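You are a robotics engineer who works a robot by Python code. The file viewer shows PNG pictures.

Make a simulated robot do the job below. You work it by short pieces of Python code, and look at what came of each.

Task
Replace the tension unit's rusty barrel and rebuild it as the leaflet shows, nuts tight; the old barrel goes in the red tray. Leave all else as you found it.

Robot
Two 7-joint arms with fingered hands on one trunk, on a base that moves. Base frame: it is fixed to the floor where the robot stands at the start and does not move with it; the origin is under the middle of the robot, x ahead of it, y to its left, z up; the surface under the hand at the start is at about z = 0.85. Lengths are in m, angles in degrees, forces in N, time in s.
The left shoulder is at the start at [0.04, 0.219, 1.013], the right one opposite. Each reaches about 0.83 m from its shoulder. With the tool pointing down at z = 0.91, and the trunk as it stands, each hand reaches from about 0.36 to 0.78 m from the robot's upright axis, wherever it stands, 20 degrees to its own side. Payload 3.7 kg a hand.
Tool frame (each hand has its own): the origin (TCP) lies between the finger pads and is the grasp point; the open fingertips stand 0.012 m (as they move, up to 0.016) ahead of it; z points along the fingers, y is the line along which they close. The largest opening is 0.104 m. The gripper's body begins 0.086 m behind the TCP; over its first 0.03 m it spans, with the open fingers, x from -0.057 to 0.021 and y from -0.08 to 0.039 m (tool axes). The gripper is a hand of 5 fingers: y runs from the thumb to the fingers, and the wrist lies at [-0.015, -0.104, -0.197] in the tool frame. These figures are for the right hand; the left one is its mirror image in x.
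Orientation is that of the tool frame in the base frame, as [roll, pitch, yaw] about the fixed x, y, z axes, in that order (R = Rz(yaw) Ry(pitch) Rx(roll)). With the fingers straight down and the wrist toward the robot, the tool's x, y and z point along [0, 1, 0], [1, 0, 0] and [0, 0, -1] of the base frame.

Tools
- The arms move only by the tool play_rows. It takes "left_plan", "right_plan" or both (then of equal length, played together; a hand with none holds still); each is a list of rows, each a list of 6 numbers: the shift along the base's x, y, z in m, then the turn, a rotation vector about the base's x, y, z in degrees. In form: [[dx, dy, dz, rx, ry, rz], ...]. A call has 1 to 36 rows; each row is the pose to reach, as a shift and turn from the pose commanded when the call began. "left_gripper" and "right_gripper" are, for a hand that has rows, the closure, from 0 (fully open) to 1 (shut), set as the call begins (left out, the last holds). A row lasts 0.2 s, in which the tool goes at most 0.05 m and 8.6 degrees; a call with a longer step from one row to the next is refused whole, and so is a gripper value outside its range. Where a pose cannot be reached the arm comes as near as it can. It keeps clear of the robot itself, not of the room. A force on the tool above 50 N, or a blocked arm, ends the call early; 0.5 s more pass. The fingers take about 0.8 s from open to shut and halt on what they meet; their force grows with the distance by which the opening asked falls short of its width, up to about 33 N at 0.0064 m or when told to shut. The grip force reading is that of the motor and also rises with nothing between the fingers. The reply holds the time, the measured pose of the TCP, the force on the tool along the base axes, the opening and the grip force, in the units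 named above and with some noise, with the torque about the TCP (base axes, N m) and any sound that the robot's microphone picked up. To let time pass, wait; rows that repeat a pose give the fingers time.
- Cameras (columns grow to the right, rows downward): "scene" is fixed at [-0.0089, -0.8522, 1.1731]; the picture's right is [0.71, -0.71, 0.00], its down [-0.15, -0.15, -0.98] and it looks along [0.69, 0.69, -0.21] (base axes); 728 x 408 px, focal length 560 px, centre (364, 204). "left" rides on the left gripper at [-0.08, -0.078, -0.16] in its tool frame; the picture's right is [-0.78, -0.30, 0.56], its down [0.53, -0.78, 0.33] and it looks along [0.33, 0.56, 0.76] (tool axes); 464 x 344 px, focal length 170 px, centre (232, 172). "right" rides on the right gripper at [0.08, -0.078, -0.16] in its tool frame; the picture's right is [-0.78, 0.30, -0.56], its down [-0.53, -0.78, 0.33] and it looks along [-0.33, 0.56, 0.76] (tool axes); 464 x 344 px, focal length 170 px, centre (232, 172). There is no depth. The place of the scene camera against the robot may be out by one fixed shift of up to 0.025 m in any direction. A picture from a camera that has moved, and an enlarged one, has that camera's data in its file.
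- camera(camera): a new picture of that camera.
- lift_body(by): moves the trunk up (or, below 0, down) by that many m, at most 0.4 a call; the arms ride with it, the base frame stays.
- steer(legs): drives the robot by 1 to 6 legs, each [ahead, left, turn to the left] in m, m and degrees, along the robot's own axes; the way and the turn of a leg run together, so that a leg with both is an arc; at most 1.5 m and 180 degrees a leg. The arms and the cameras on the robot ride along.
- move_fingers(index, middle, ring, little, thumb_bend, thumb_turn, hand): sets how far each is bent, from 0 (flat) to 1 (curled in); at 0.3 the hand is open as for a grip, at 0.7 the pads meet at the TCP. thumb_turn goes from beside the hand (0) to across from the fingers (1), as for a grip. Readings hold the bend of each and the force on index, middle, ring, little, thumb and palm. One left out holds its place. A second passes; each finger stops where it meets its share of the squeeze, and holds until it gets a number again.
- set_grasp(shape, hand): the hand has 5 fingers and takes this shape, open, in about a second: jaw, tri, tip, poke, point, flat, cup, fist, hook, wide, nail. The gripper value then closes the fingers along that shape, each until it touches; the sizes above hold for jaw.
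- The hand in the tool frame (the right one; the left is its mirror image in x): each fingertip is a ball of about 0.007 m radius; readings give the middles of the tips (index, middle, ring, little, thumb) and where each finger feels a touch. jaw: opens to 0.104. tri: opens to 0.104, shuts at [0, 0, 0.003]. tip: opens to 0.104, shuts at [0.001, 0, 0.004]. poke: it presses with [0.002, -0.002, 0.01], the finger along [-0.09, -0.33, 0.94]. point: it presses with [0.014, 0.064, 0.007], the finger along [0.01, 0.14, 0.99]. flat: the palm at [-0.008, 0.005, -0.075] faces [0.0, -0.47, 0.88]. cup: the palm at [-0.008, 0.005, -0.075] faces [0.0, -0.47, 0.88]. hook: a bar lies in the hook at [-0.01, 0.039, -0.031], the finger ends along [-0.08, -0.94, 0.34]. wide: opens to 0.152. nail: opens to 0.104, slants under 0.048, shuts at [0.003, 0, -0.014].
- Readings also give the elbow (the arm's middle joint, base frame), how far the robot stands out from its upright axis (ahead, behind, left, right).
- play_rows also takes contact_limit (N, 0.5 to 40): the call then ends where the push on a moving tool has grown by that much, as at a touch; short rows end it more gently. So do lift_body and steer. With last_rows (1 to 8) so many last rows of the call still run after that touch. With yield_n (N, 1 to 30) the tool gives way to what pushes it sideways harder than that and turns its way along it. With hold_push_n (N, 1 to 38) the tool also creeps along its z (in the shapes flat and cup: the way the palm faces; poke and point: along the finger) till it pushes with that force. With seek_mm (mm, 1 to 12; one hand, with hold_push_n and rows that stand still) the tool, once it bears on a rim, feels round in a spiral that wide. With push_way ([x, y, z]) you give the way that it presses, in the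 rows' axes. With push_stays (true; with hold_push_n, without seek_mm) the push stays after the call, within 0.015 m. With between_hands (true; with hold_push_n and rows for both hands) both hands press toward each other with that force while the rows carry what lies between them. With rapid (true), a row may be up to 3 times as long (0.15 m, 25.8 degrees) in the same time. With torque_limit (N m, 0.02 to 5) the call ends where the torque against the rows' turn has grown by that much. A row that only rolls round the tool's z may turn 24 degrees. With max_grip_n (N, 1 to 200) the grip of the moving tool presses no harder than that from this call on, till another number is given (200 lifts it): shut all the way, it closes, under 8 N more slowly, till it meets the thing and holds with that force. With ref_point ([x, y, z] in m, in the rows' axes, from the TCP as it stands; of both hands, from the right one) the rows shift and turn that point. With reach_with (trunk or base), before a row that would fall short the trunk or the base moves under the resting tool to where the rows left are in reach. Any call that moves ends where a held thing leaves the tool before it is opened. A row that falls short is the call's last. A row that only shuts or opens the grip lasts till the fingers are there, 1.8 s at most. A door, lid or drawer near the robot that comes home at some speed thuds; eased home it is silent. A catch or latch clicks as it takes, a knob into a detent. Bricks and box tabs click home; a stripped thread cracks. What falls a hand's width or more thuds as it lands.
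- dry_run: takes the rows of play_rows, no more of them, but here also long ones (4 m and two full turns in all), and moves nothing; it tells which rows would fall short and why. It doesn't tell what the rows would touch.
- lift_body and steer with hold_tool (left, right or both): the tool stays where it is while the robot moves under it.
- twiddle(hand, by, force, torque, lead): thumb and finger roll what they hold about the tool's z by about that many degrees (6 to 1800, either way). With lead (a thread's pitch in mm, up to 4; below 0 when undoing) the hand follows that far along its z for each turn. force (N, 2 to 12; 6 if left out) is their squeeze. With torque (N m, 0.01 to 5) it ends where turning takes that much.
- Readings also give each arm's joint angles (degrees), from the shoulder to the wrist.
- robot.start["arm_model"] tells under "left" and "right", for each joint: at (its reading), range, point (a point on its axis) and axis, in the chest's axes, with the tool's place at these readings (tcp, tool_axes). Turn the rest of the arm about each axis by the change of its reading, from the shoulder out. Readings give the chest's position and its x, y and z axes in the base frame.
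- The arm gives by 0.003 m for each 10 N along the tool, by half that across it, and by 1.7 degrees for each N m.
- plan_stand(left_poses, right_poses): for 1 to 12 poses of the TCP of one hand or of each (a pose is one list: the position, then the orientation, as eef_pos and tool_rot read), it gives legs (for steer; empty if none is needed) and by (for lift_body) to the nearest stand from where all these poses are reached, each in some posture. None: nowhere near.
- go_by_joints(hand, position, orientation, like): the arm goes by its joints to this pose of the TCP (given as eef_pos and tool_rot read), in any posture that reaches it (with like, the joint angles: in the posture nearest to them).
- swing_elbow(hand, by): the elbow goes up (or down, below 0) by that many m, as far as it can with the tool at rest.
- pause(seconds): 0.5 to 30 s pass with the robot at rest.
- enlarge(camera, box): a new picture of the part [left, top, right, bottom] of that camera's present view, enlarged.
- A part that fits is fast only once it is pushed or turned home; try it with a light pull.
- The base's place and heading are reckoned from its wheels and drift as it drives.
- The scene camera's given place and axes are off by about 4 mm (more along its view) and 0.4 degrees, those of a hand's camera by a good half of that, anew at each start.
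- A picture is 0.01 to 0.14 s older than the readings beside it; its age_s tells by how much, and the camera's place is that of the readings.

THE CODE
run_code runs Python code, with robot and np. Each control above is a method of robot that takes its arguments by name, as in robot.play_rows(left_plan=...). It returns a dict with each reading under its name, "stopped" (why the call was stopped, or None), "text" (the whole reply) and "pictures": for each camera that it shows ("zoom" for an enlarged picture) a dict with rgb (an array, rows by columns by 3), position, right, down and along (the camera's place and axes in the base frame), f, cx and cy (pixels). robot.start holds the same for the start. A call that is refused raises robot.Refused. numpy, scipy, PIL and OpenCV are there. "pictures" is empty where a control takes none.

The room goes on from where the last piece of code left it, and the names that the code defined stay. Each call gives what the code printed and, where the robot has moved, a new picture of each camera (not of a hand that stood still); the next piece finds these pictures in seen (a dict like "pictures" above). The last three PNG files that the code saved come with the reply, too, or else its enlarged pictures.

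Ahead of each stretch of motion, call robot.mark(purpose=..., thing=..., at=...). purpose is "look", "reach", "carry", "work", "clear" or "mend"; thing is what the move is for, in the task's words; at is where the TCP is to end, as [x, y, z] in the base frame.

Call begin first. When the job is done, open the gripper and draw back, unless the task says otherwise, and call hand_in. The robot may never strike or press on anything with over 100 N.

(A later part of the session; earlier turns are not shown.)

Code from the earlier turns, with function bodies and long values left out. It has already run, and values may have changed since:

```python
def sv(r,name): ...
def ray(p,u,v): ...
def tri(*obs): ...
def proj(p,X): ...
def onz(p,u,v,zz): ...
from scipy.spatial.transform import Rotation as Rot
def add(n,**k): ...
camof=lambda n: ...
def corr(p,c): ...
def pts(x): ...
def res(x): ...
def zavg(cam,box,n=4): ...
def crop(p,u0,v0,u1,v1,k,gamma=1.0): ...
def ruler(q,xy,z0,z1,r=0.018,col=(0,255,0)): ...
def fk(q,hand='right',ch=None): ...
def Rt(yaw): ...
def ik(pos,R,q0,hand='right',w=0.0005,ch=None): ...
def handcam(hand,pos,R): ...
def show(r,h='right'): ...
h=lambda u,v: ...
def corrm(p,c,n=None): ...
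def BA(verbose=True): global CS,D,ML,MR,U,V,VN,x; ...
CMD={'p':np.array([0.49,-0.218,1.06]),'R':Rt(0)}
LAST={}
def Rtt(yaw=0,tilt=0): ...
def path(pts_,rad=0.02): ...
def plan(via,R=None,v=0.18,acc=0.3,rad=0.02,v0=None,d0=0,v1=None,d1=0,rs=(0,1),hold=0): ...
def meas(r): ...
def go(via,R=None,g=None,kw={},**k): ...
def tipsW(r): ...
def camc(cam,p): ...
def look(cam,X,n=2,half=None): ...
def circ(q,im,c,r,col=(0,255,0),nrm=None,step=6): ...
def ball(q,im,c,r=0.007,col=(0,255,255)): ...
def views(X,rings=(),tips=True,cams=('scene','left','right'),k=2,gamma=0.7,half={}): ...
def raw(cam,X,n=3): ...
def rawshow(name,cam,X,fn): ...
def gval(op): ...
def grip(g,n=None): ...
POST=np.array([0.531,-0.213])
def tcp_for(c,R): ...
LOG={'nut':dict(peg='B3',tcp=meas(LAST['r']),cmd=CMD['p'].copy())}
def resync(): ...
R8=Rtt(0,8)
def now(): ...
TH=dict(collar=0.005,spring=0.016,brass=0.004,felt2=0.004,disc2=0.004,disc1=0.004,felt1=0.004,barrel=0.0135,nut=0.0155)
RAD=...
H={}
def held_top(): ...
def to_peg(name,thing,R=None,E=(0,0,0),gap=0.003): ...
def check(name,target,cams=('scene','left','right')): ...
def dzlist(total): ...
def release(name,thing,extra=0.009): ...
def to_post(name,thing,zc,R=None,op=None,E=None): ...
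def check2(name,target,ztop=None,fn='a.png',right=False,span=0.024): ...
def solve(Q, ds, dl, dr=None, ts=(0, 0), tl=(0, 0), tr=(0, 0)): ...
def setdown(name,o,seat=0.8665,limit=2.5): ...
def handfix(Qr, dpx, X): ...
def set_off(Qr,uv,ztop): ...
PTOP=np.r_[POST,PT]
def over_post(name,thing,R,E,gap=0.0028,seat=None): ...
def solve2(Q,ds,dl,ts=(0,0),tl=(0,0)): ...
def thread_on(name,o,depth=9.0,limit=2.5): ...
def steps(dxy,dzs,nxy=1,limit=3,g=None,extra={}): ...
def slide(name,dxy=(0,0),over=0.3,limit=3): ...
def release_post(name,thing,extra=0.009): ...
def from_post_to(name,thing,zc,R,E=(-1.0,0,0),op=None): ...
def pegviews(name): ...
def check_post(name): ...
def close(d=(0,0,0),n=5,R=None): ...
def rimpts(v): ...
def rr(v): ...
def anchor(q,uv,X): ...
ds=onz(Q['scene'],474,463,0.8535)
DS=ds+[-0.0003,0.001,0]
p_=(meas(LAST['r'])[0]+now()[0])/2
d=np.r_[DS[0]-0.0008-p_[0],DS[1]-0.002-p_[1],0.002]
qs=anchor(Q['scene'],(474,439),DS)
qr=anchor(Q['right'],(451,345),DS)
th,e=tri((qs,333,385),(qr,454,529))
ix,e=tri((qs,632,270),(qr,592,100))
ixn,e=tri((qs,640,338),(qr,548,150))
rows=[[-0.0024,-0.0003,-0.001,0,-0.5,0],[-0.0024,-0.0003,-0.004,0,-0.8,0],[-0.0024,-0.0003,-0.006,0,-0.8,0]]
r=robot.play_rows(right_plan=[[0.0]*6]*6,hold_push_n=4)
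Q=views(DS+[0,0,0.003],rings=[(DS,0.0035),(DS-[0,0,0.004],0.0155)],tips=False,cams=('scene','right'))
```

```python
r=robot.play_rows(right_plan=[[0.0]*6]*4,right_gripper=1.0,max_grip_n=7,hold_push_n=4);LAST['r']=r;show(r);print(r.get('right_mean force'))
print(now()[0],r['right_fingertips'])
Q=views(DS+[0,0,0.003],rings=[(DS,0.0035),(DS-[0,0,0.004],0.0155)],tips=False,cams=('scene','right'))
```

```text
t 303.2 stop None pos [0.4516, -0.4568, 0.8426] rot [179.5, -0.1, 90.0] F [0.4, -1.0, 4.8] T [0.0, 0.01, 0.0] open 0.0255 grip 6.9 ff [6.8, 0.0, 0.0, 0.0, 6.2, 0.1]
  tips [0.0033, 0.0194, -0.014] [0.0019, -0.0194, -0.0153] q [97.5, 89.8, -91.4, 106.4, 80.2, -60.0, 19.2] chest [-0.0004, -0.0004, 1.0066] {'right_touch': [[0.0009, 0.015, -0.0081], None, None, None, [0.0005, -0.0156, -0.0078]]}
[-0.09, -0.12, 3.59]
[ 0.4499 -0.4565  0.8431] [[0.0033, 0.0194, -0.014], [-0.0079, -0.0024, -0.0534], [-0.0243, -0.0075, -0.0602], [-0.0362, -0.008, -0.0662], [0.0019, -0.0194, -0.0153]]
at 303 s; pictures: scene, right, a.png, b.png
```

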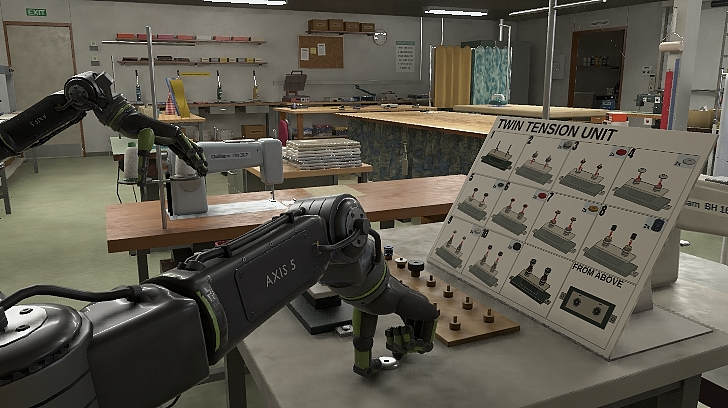

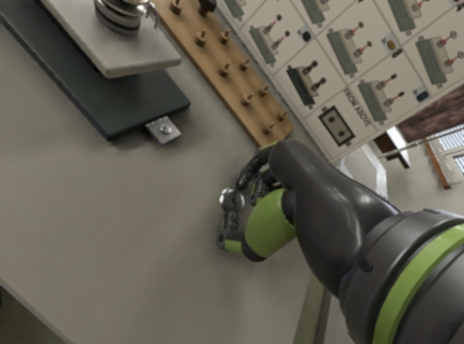

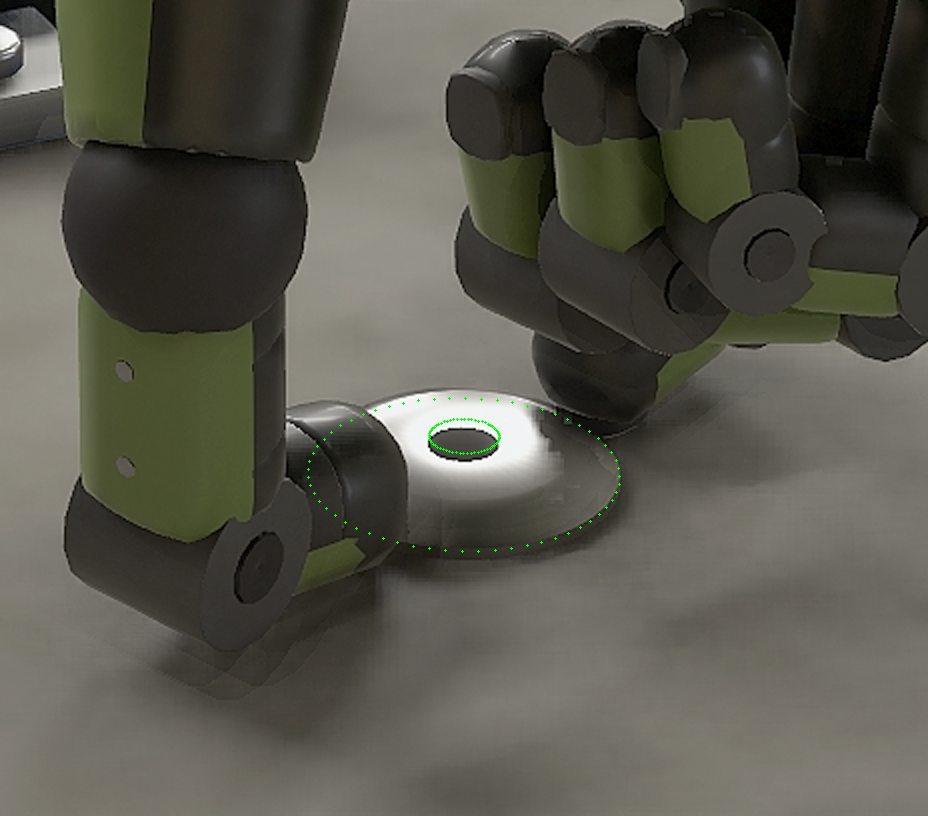

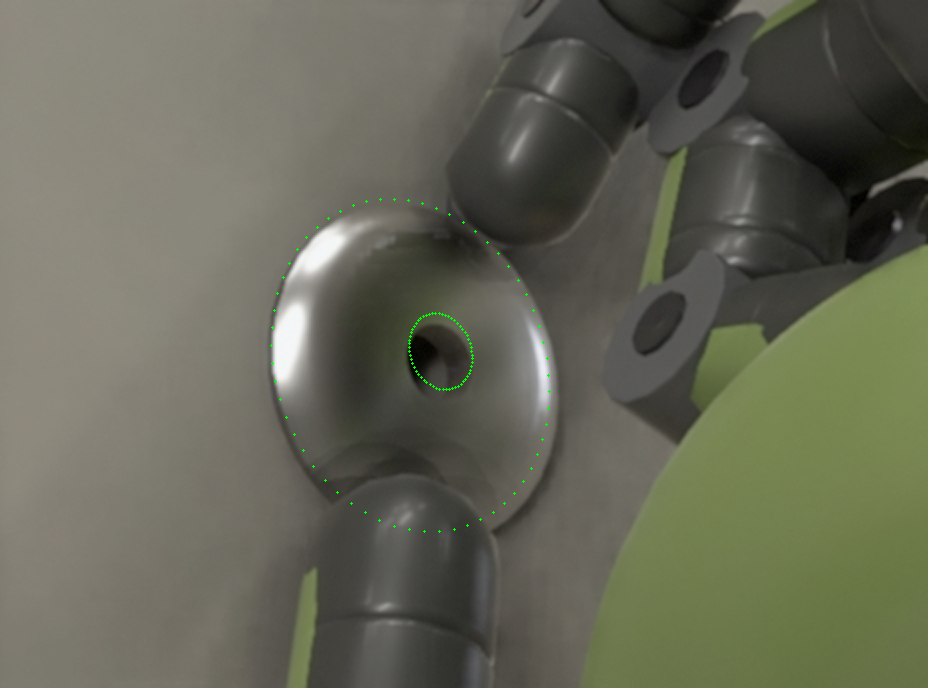

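```python
set_off(Q['right'],(441,362),0.8535)
resync();RN=Rt(0)@Rot.from_euler('x',-0.6,degrees=True).as_matrix();print(Rot.from_matrix(RN).as_euler('xyz',degrees=True));CMD['R']=RN
robot.mark(purpose='carry',thing='lower disc',at=[0.451,-0.4565,0.865])
r=steps((0,0),[-1.5,-3,-5,-7,-5],limit=None)
print(now()[0],r['right_fingertips'])
c=held_top()
Q=views(c,rings=[(c,0.0035),(c-[0,0,0.004],0.0155)],tips=False,cams=('scene','right'))
```

```text
part top in tool [  1.3291   3.4121 -10.3252]
[179.4   0.   90. ]
t 304.7 stop None pos [0.4526, -0.4571, 0.8626] rot [179.7, -0.2, 90.1] F [0.8, -0.3, -0.3] T [-0.01, 0.01, 0.01] open 0.0243 grip 6.6 ff [5.7, 0.0, 0.0, 0.0, 5.7, 0.0]
  tips [0.0027, 0.0189, -0.0139] [0.0019, -0.0194, -0.0153] q [98.8, 89.3, -89.2, 105.9, 81.6, -63.5, 18.5] chest [0.0001, -0.0007, 1.0066] {'right_touch': [[0.0001, 0.0147, -0.0084], None, None, None, [0.0009, -0.0158, -0.0072]]}
  moved [ 1.  -0.3 20. ] asked [ 0.   0.  21.5] None
[ 0.4504 -0.4562  0.8604] [[0.0027, 0.0189, -0.0139], [-0.0079, -0.0014, -0.0591], [-0.0251, -0.0035, -0.0657], [-0.0377, -0.0045, -0.0698], [0.0019, -0.0194, -0.0153]]
at 305 s; pictures: scene, right, a.png, b.png
```

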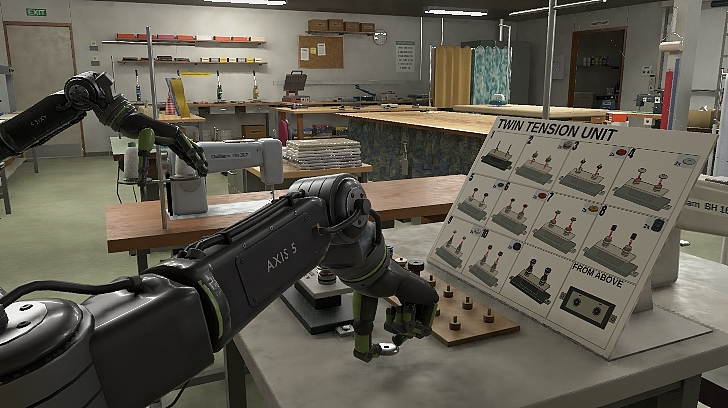

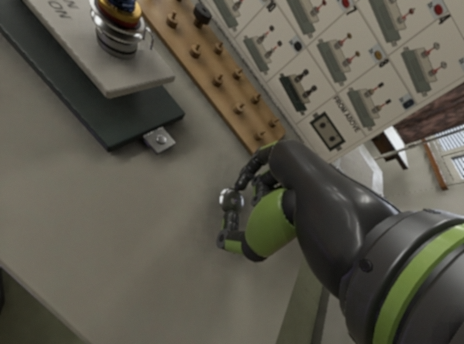

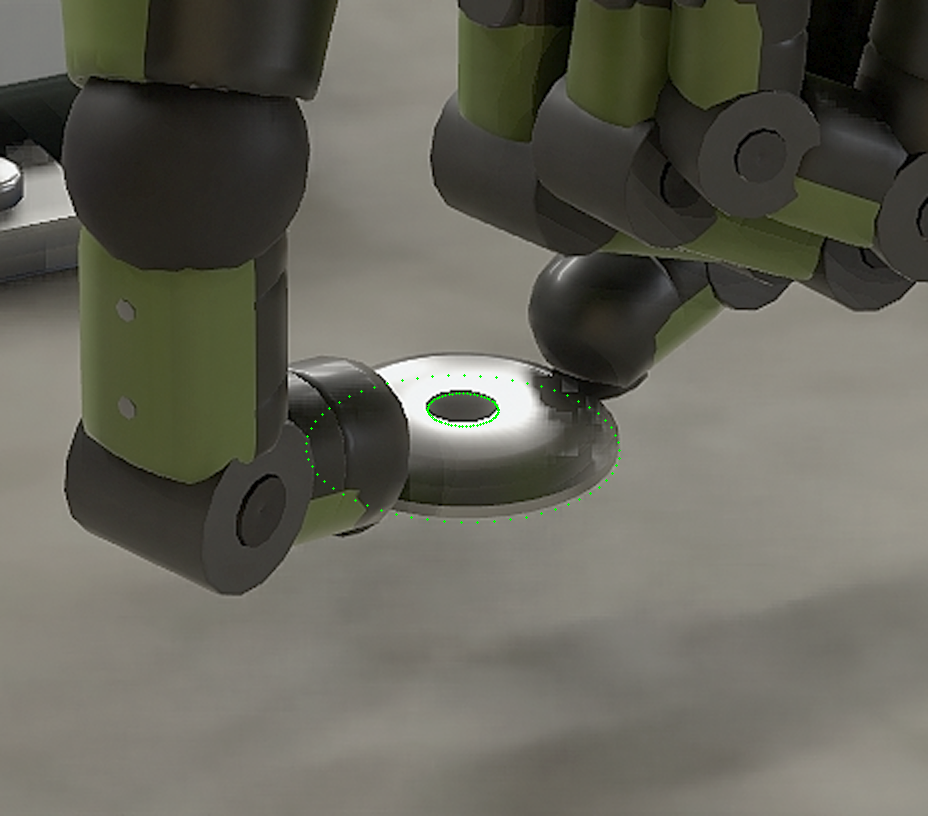

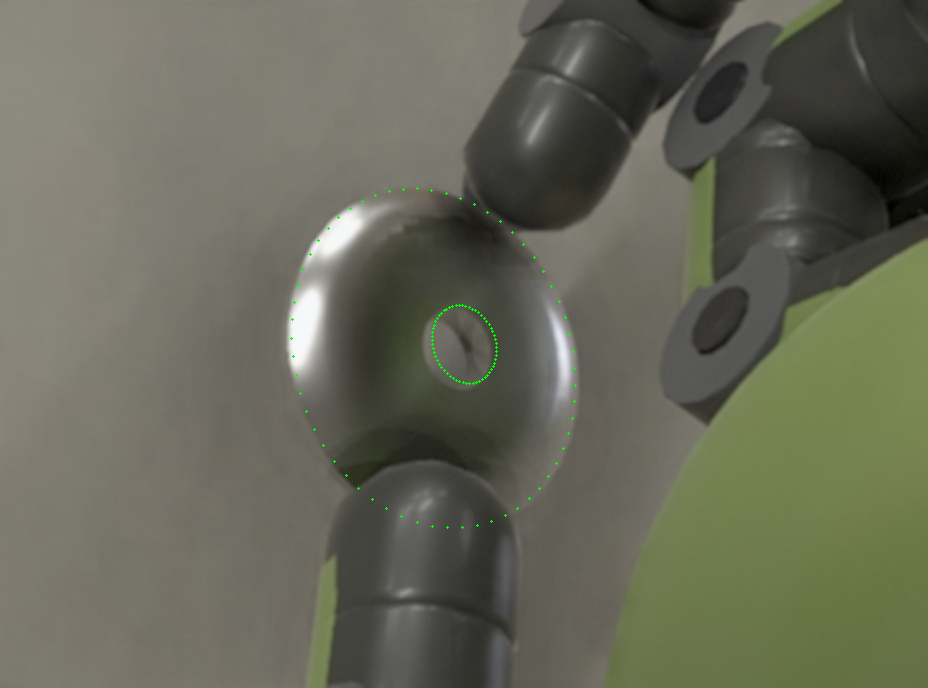

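```python
set_off(Q['right'],(460,348),held_top()[2])
p_,R_=now();CMD['p']=p_.copy()
t=PTOP+[0,0,0.004+TH['disc1']]-RN@H['off']-np.array([0,-0.3,0.8])/1000;print(t)
robot.mark(purpose='carry',thing='lower disc',at=[float(t[0]),float(t[1]),0.925])
via=[np.r_[p_[:2],0.94],np.array([0.475,-0.385,0.995]),np.r_[t[:2],0.995],t]
r=go(via,RN,rad=[0.04,0.04,0.022],v=0.15,v0=0.04,d0=0.005,v1=0.035,d1=0.006,hold=1)
Q=check_post('disc1')
```

```text
part top in tool [  1.6648   2.8358 -10.3278]
[ 0.5283 -0.2144  0.9633]
t 308.3 stop None pos [0.5313, -0.2149, 0.9656] rot [179.6, -0.1, 90.1] F [-0.4, 0.4, -0.7] T [0.0, 0.01, -0.01] open 0.0244 grip 6.7 ff [5.6, 0.1, 0.1, 0.0, 5.5, 0.0]
  tips [0.0027, 0.0189, -0.0139] [0.0019, -0.0194, -0.0153] q [106.5, 49.9, -82.9, 102.6, 75.0, -84.1, 52.6] chest [0.0012, 0.0011, 1.0071] {'right_touch': [[-0.0002, 0.014, -0.008], None, None, None, [0.0008, -0.0151, -0.0067]]}
  rows 17 meas-cmd [ 3.  -0.5  2.3]
predicted top - post tip [ 0.204  -0.0192  7.6899]
at 308 s; pictures: scene, right, a.png, b.png, c.png
```

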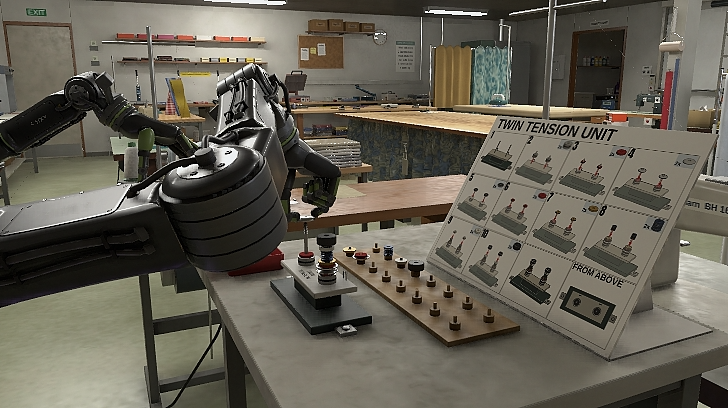

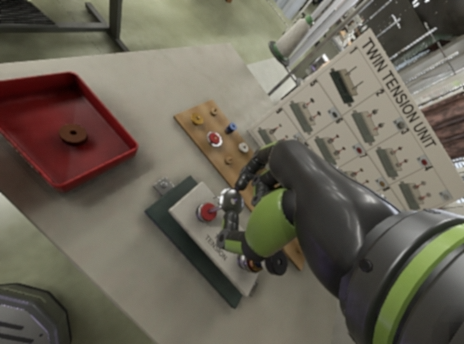

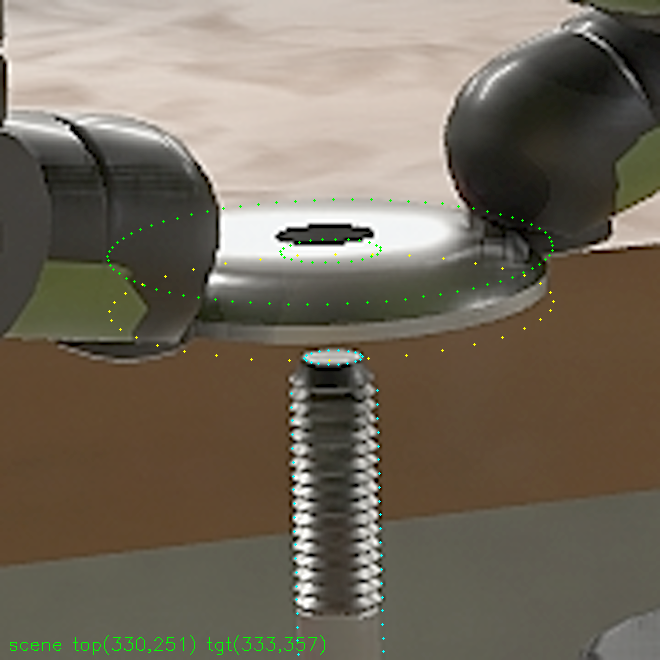

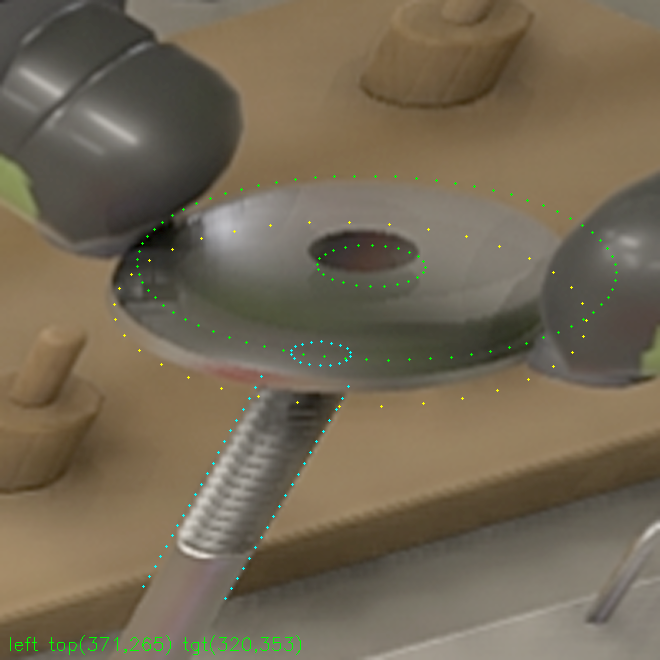

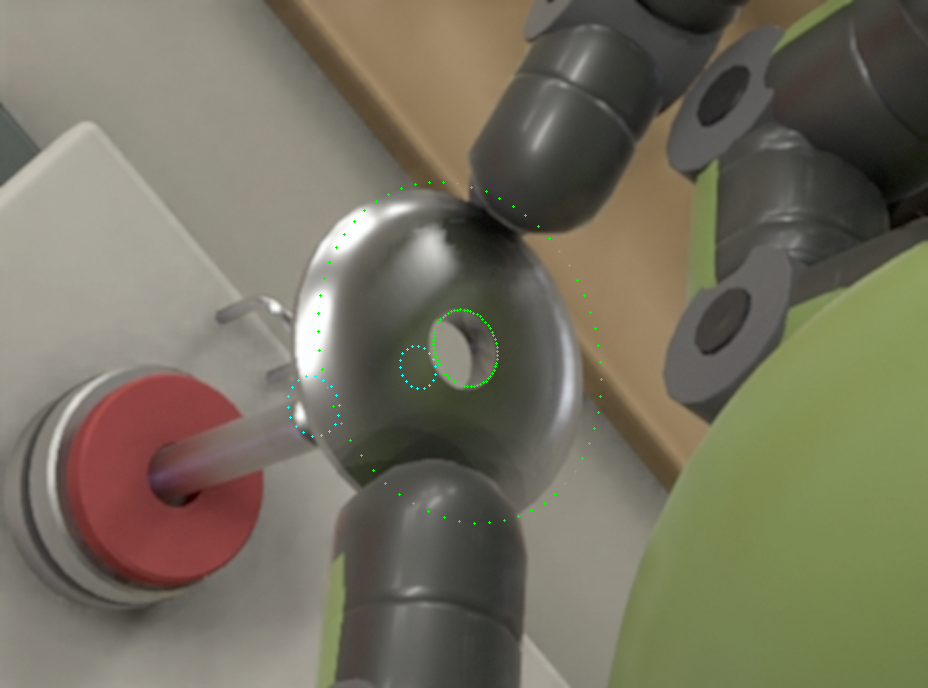

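```python
o=solve2(Q,(-5,-17),(-8,-14),ts=(-0.5,0),tl=(0,0));print('top - post',(H['top']-PTOP)*1000)
off=(H['top']-PTOP)*1000
robot.mark(purpose='carry',thing='lower disc',at=[float(CMD['p'][0]),float(CMD['p'][1]),0.925])
```

```text
offset mm [0.6348 1.2385 0.9029]
top - post [0.6348 1.2385 8.5929]
at 308 s; pictures: none, as the robot has not moved
```

```python
r=steps((-0.7,-1.1),[2,1.6,0],nxy=1,limit=2)
Q=check_post('disc1')
```

```text
t 309.1 stop None pos [0.5293, -0.2153, 0.9608] rot [179.8, 0.0, 90.2] F [0.0, -0.1, -0.6] T [0.0, 0.0, 0.02] open 0.0244 grip 7.0 ff [5.6, 0.0, 0.1, 0.1, 5.6, 0.1]
  tips [0.0027, 0.0189, -0.0139] [0.0019, -0.0194, -0.0153] q [106.1, 50.3, -83.0, 103.2, 74.7, -83.8, 52.8] chest [0.0012, 0.001, 1.0071] {'right_touch': [[-0.0006, 0.015, -0.0079], None, None, None, [0.0004, -0.0152, -0.0065]]}
  moved [-2.  -0.4 -4.8] asked [-0.7 -1.1 -3.6] None
predicted top - post tip [ 0.6539 -0.9739  4.587 ]
at 309 s; pictures: scene, right, a.png, b.png, c.png
```

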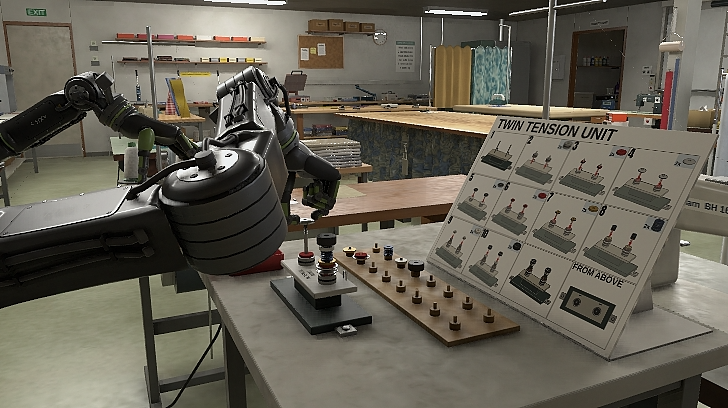

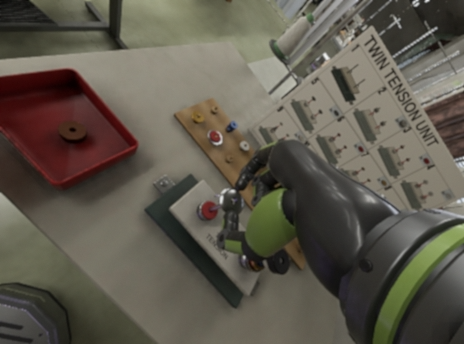

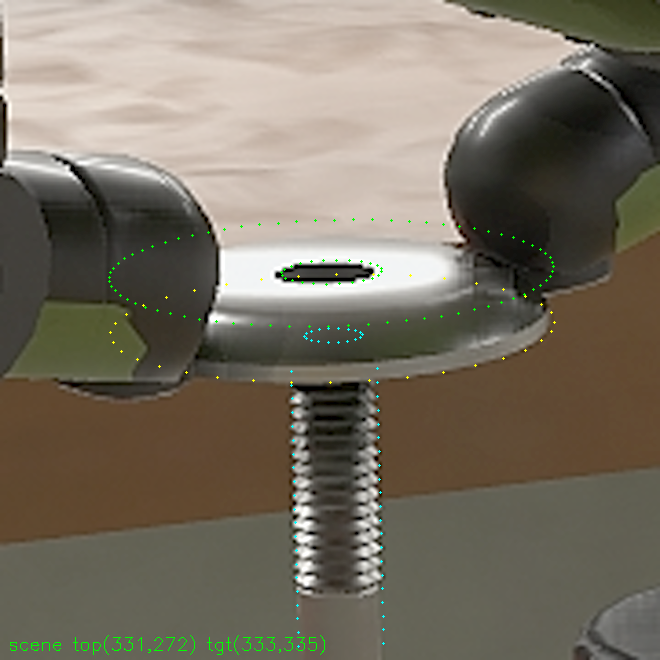

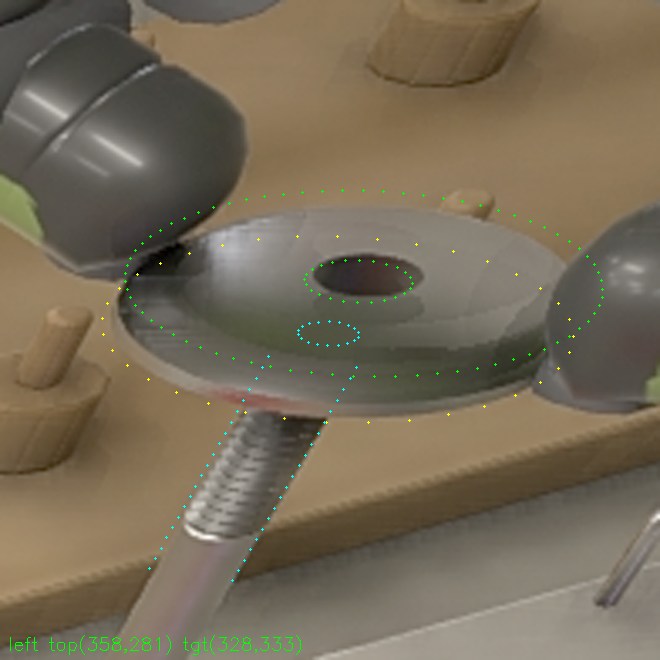

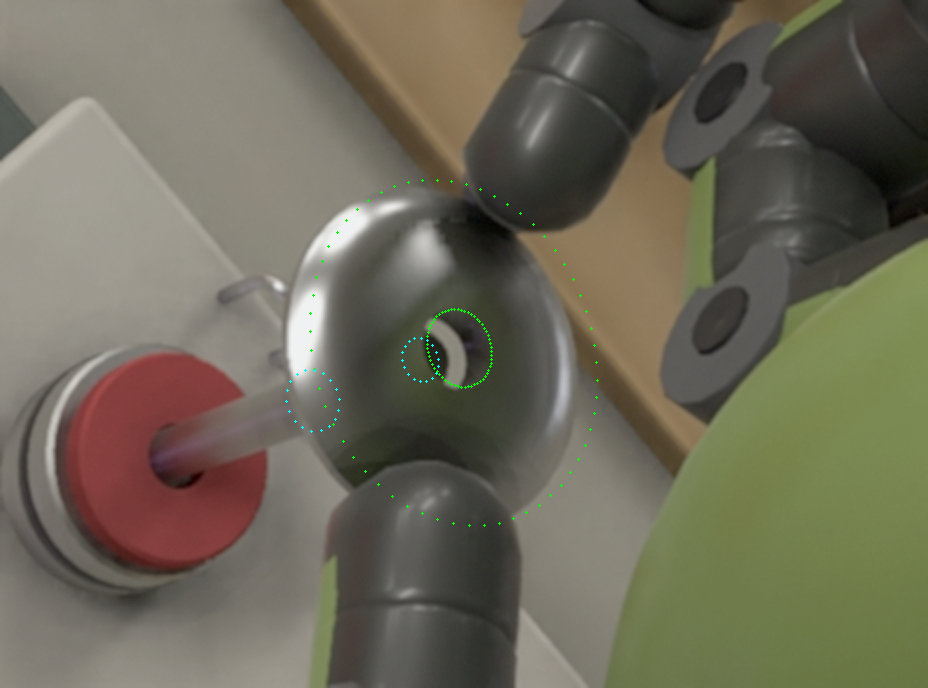

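```python
o=solve2(Q,(-7,1),(10,-6),ts=(-0.5,0),tl=(2,0))
r=steps((-o[0],-o[1]),[0.5,1,1,1.5,2,2.5,3,3,2,0,0],nxy=1,limit=2.5)
H['top']=H['top']+[-o[0]/1000,-o[1]/1000,-0.0165]
c=held_top();print(c,r['right_fingertips'])
Q=views(c+[0,0,0.004],rings=[(c,0.0035)],tips=False)
```

```text
offset mm [-0.387   0.245  -0.0461]
t 311.5 stop None pos [0.5302, -0.2165, 0.9455] rot [179.8, 0.0, 90.2] F [0.4, -0.2, 0.2] T [-0.01, -0.01, 0.01] open 0.0243 grip 7.6 ff [5.7, 0.0, 0.0, 0.1, 5.6, 0.0]
  tips [0.0027, 0.0189, -0.0139] [0.0019, -0.0194, -0.0153] q [106.3, 51.0, -85.5, 104.2, 74.2, -81.7, 53.7] chest [0.0011, -0.0019, 1.0065] {'right_touch': [[-0.0007, 0.015, -0.0074], None, None, None, [0.0016, -0.0148, -0.0069]]}
  moved [  0.9  -1.2 -15.3] asked [  0.4  -0.2 -16.5] [0.01, -0.36, -0.28]
[ 0.5319 -0.2149  0.9553] [[0.0027, 0.0189, -0.0139], [-0.0079, -0.0014, -0.0591], [-0.0251, -0.0035, -0.0657], [-0.0377, -0.0045, -0.0698], [0.0019, -0.0194, -0.0153]]
at 312 s; pictures: scene, right, a.png, b.png, c.png
```

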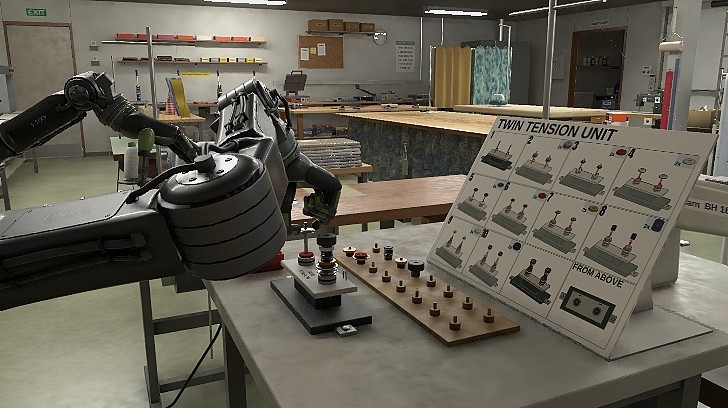

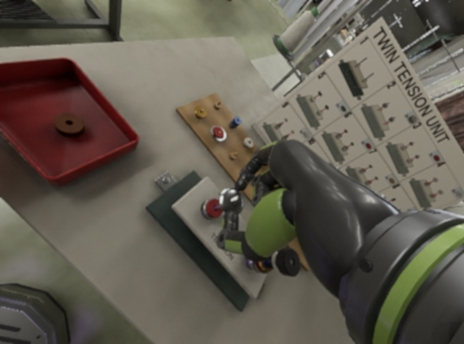

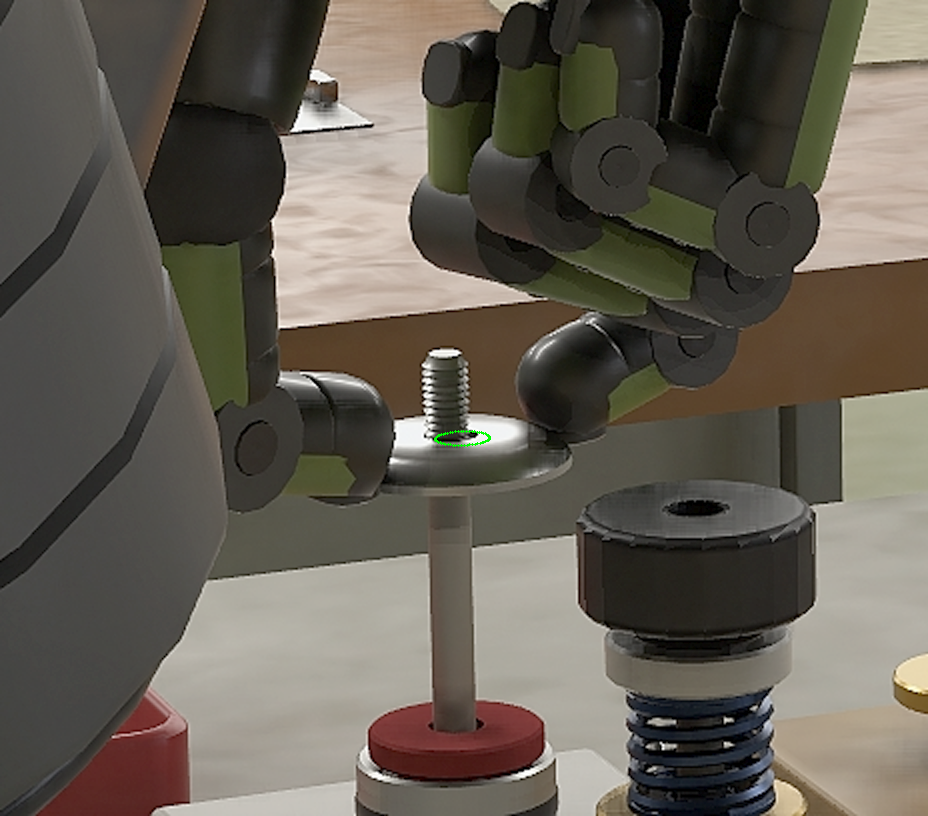

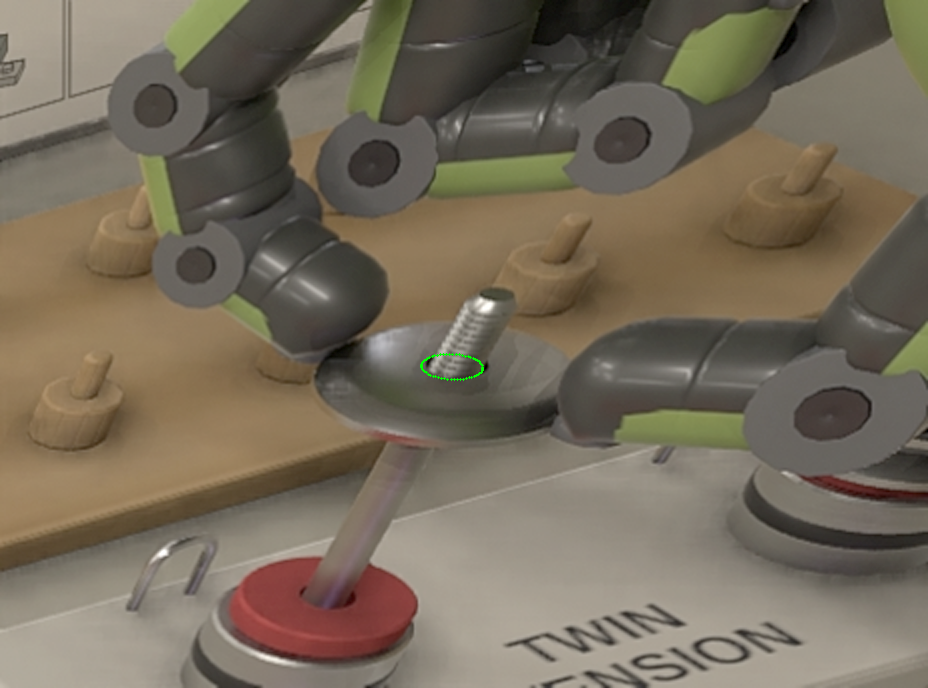

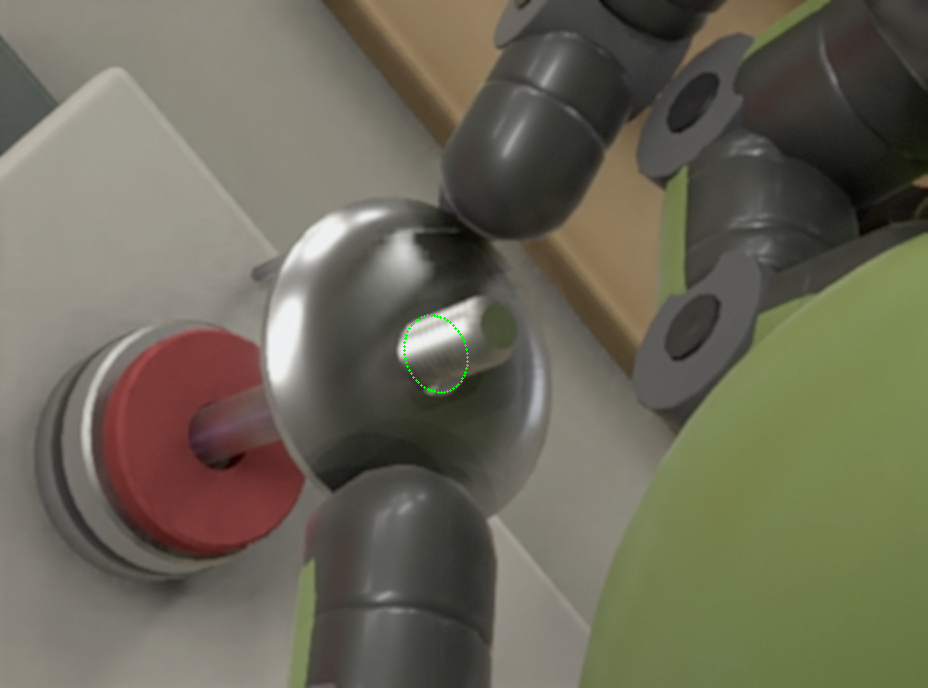

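```python
dz=np.cumsum([2,3,3,3,3.5,4.5,4.5,4,3,1.5]);ang=[1.5,3.5,5.5,7.5,8.5,8.5,8.5,8.5,8.5,8.5]
rows=[[0,0.0004,-z/1000,a,0,0] for z,a in zip(dz,ang)]
ref=np.array([-0.0003,0.0005,0.009])
r=robot.play_rows(right_plan=rows,ref_point=ref.tolist(),contact_limit=2.5);LAST['r']=r;show(r);print(r['text'][-330:])
Rx=Rot.from_euler('x',8.5,degrees=True).as_matrix()
if r['stopped'] is None:
    CMD['p']=CMD['p']+ref+np.array(rows[-1][:3])-Rx@ref;CMD['R']=Rx@CMD['R']
else: resync()
c=held_top();print(c)
Q=views(c+[0,0,0.012],rings=[(np.r_[POST,0.920],0.0035)],tips=False)
```

```text
t 314.0 stop None pos [0.5303, -0.2147, 0.9125] rot [179.5, -8.6, 90.1] F [-0.5, 0.1, -0.8] T [0.03, 0.01, 0.03] open 0.0239 grip 7.4 ff [5.5, 0.1, 0.0, 0.1, 5.5, 0.2]
  tips [0.0027, 0.0189, -0.0139] [0.0024, -0.0212, -0.0148] q [99.9, 56.1, -84.0, 106.8, 74.3, -72.7, 56.1] chest [0.0011, -0.002, 1.0065] {'right_touch': [[-0.0004, 0.0154, -0.0085], None, None, None, [-0.0003, -0.0145, -0.0063]]}
.229, -0.4724, 1.0446]
right joints allow a turn about the tool's z of: [150.0, -130.0]
trunk travel left (down, up): [-0.244, 0.227]
robot x, y, heading: [-0.0008, 0.0012, -0.2]
stands out: [0.591, 0.421, 0.546, 0.54]
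chest position: [0.0011, -0.002, 1.0065]
chest axes: [[1.0, 0.0, -0.0015], [0.0, 1.0, 0.0], [0.0015, 0.0, 1.0]]
[ 0.5308 -0.2151  0.9224]
at 314 s; pictures: scene, right, a.png, b.png, c.png
```

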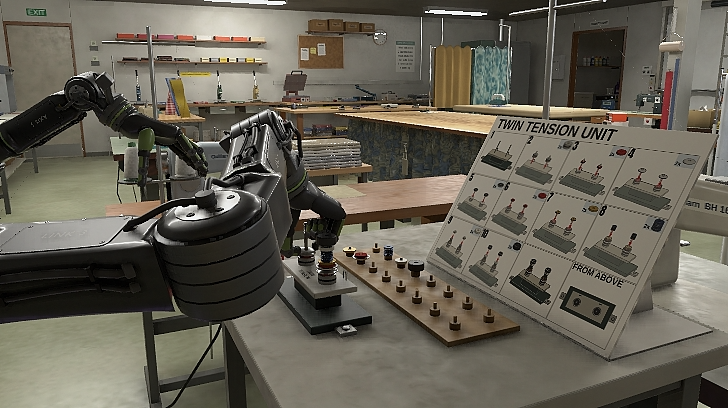

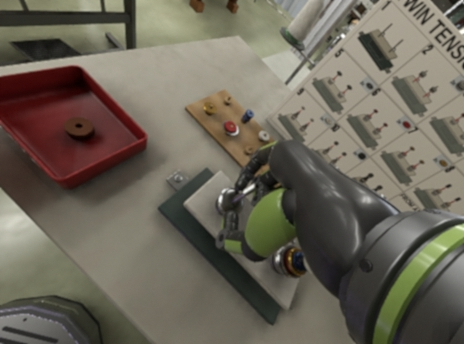

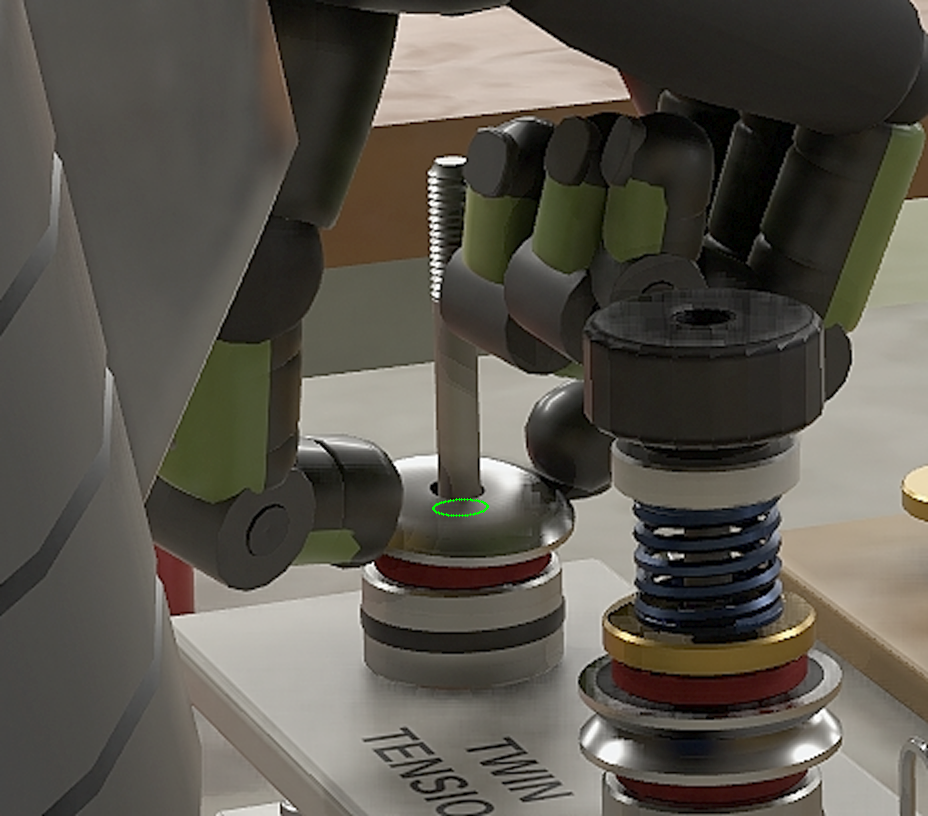

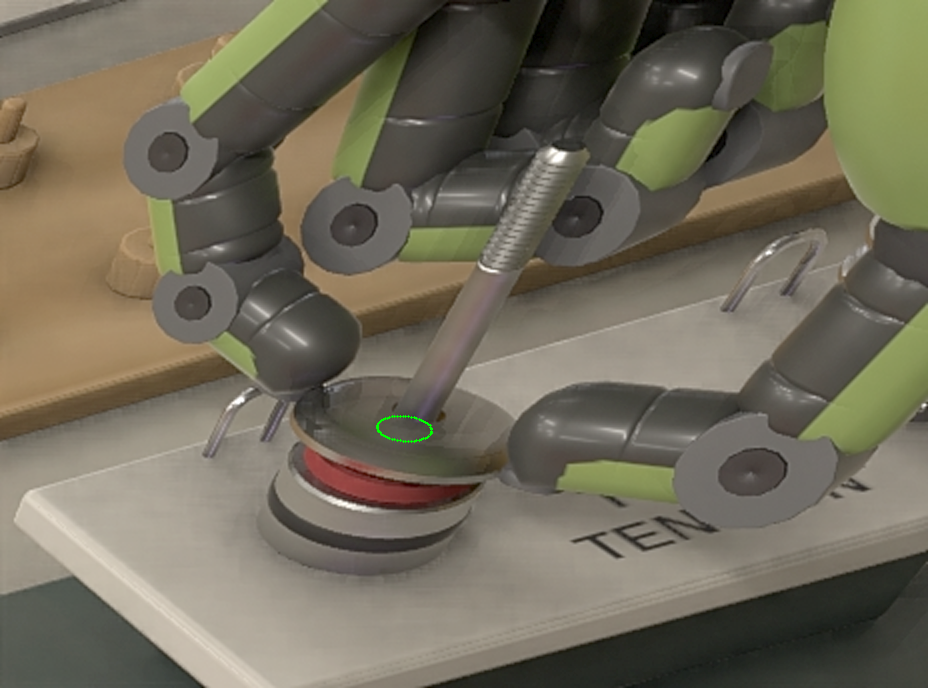

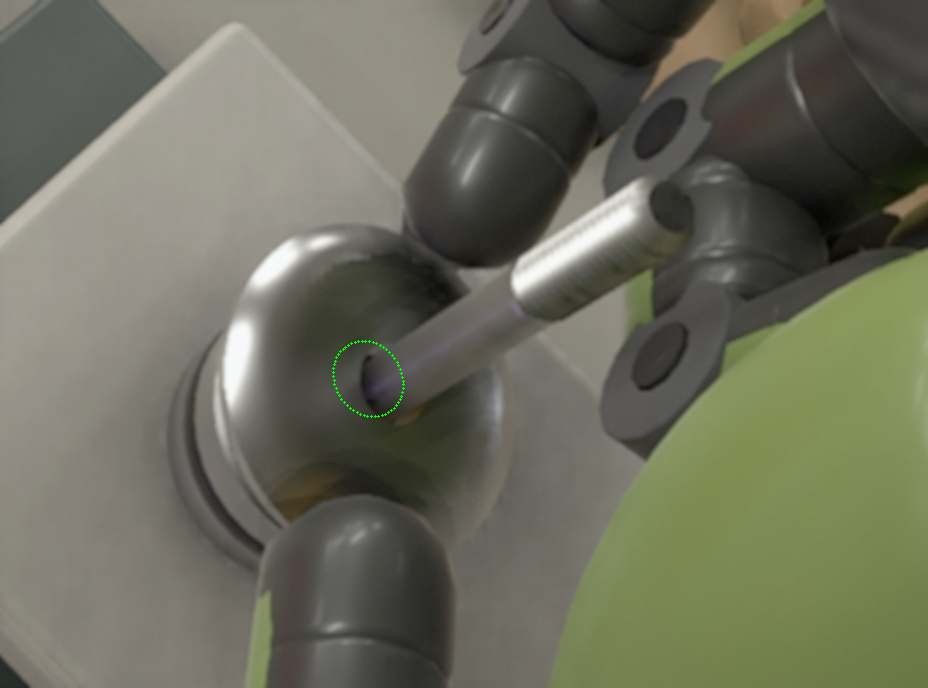

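```python
print({k:LOG[k] for k in LOG});print(RAD,TH)
robot.mark(purpose='clear',thing='lower disc',at=[0.575,-0.205,0.995])
r=grip(gval(0.034))
p0=CMD['p'].copy()
r=go([np.r_[p0[:2],0.995],np.array([0.585,-0.203,0.992])],R8,rad=0.018,v=0.15,v0=0.04,d0=0.008,rs=(0.6,1))
c=np.r_[POST,0.918]
Q=views(c,rings=[(np.r_[POST,0.920],0.0035)],tips=False,cams=('scene','left'))
```

```text
{'nut': {'peg': 'B3', 'tcp': (array([ 0.6958, -0.2965,  0.8816]), array([[-0.0035,  1.    ,  0.    ],
       [ 1.    ,  0.0035, -0.0052],
       [-0.0052,  0.    , -1.    ]])), 'cmd': array([ 0.6975, -0.2971,  0.8819])}, 'collar': {'cmd': array([ 0.7131, -0.2505,  0.8722]), 'R': array([[ 0.    ,  1.    ,  0.    ],
       [ 0.9903, -0.    ,  0.1392],
       [ 0.1392,  0.    , -0.9903]]), 'pose': (array([ 0.7114, -0.2502,  0.8724]), array([[ 0.0021,  1.    ,  0.0031],
       [ 0.9898, -0.0025,  0.1425],
       [ 0.1425,  0.0028, -0.9898]])), 'off': array([0.0008, 0.0025, 0.001 ])}, 'spring': {'cmd': array([ 0.7311, -0.2035,  0.8801]), 'R': array([[ 0.    ,  1.    ,  0.    ],
       [ 0.9903, -0.    ,  0.1392],
       [ 0.1392,  0.    , -0.9903]]), 'pose': (array([ 0.7295, -0.2037,  0.8801]), array([[ 0.0009,  1.    ,  0.0024],
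       [ 0.9897, -0.0012,  0.1432],
       [ 0.1432,  0.0023, -0.9897]])), 'off': array([ 0.0009,  0.0014, -0.0022])}, 'brass': {'cmd': array([ 0.698 , -0.136 ,  0.8729]), 'R': array([[ 0.    ,  1.    ,  0.    ],
       [ 0.9903, -0.    ,  0.1392],
       [ 0.1392,  0.    , -0.9903]]), 'pose': (array([ 0.6968, -0.1359,  0.8727]), array([[ 0.001 ,  1.    ,  0.0029],
       [ 0.9897, -0.0014,  0.1431],
       [ 0.1431,  0.0027, -0.9897]])), 'off': array([-0.0001,  0.0014,  0.0032])}, 'pair': {'cmd': array([ 0.6804, -0.1828,  0.8743]), 'R': array([[ 0.    ,  1.    ,  0.    ],
       [ 0.9903, -0.    ,  0.1392],
       [ 0.1392,  0.    , -0.9903]]), 'pose': (array([ 0.678 , -0.1835,  0.8747]), array([[ 0.0026,  1.    ,  0.0033],
       [ 0.9897, -0.0031,  0.1433],
       [ 0.1433,  0.0029, -0.9897]])), 'off': array([0.0018, 0.0028, 0.0001])}, 'disc1': {'cmd': array([ 0.6631, -0.2322,  0.8712]), 'R': array([[ 0.    ,  1.    ,  0.    ],
       [ 0.9903, -0.    ,  0.1392],
       [ 0.1392,  0.    , -0.9903]]), 'pose': (array([ 0.6622, -0.2321,  0.8711]), array([[ 0.    ,  1.    , -0.0009],
       [ 0.9894,  0.0001,  0.1451],
       [ 0.1451, -0.0009, -0.9894]])), 'off': array([ 0.0018,  0.0018, -0.    ])}, 'felt1': {'cmd': array([ 0.647 , -0.2769,  0.8731]), 'R': array([[ 0.    ,  0.9994,  0.0349],
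       [ 0.9903, -0.0049,  0.1391],
       [ 0.1392,  0.0346, -0.9897]]), 'pose': (array([ 0.6449, -0.2781,  0.8741]), array([[-0.004 ,  0.9993,  0.0359],
       [ 0.9903, -0.001 ,  0.1387],
       [ 0.1387,  0.0361, -0.9897]])), 'off': array([0.0004, 0.0004, 0.0028])}, 'barrel': {'cmd': array([ 0.5323, -0.2134,  0.913 ]), 'pose': (array([ 0.5304, -0.2139,  0.9143]), array([[-0.4176,  0.9082, -0.0274],
       [ 0.8971,  0.4169,  0.1466],
       [ 0.1445,  0.0367, -0.9888]]))}}
{'collar': 0.011, 'spring': 0.0085, 'brass': 0.0125, 'felt2': 0.0115, 'disc2': 0.0155, 'disc1': 0.0155, 'felt1': 0.0115, 'barrel': 0.013, 'nut': 0.014, 'pair': 0.0155} {'collar': 0.005, 'spring': 0.016, 'brass': 0.004, 'felt2': 0.004, 'disc2': 0.004, 'disc1': 0.004, 'felt1': 0.004, 'barrel': 0.0135, 'nut': 0.0155, 'pair': 0.008}
t 315.3 stop None pos [0.5303, -0.2148, 0.9127] rot [179.5, -8.6, 90.1] F [0.5, -0.4, 0.9] T [0.0, 0.02, -0.02] open 0.0353 grip 0.1 ff [0.0, 0.0, 0.0, 0.1, 0.0, 0.0]
  tips [0.0013, 0.0254, -0.0127] [0.0015, -0.0256, -0.0154] q [99.9, 56.1, -84.0, 106.8, 74.3, -72.8, 56.0] chest [0.0011, -0.002, 1.0065] {}
t 317.5 stop None pos [0.5875, -0.2033, 0.9928] rot [180.0, -8.2, 90.1] F [1.1, -0.3, -0.7] T [0.0, 0.02, -0.02] open 0.0356 grip 0.1 ff [0.1, 0.1, 0.1, 0.1, 0.1, 0.0]
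  tips [0.0013, 0.0254, -0.0127] [0.0015, -0.0256, -0.0154] q [106.8, 43.4, -81.3, 84.9, 80.6, -78.9, 45.4] chest [0.0014, -0.0019, 1.0065] {}
  rows 8 meas-cmd [ 2.5 -0.3  0.8]
at 317 s; pictures: scene, right, a.png, b.png
```

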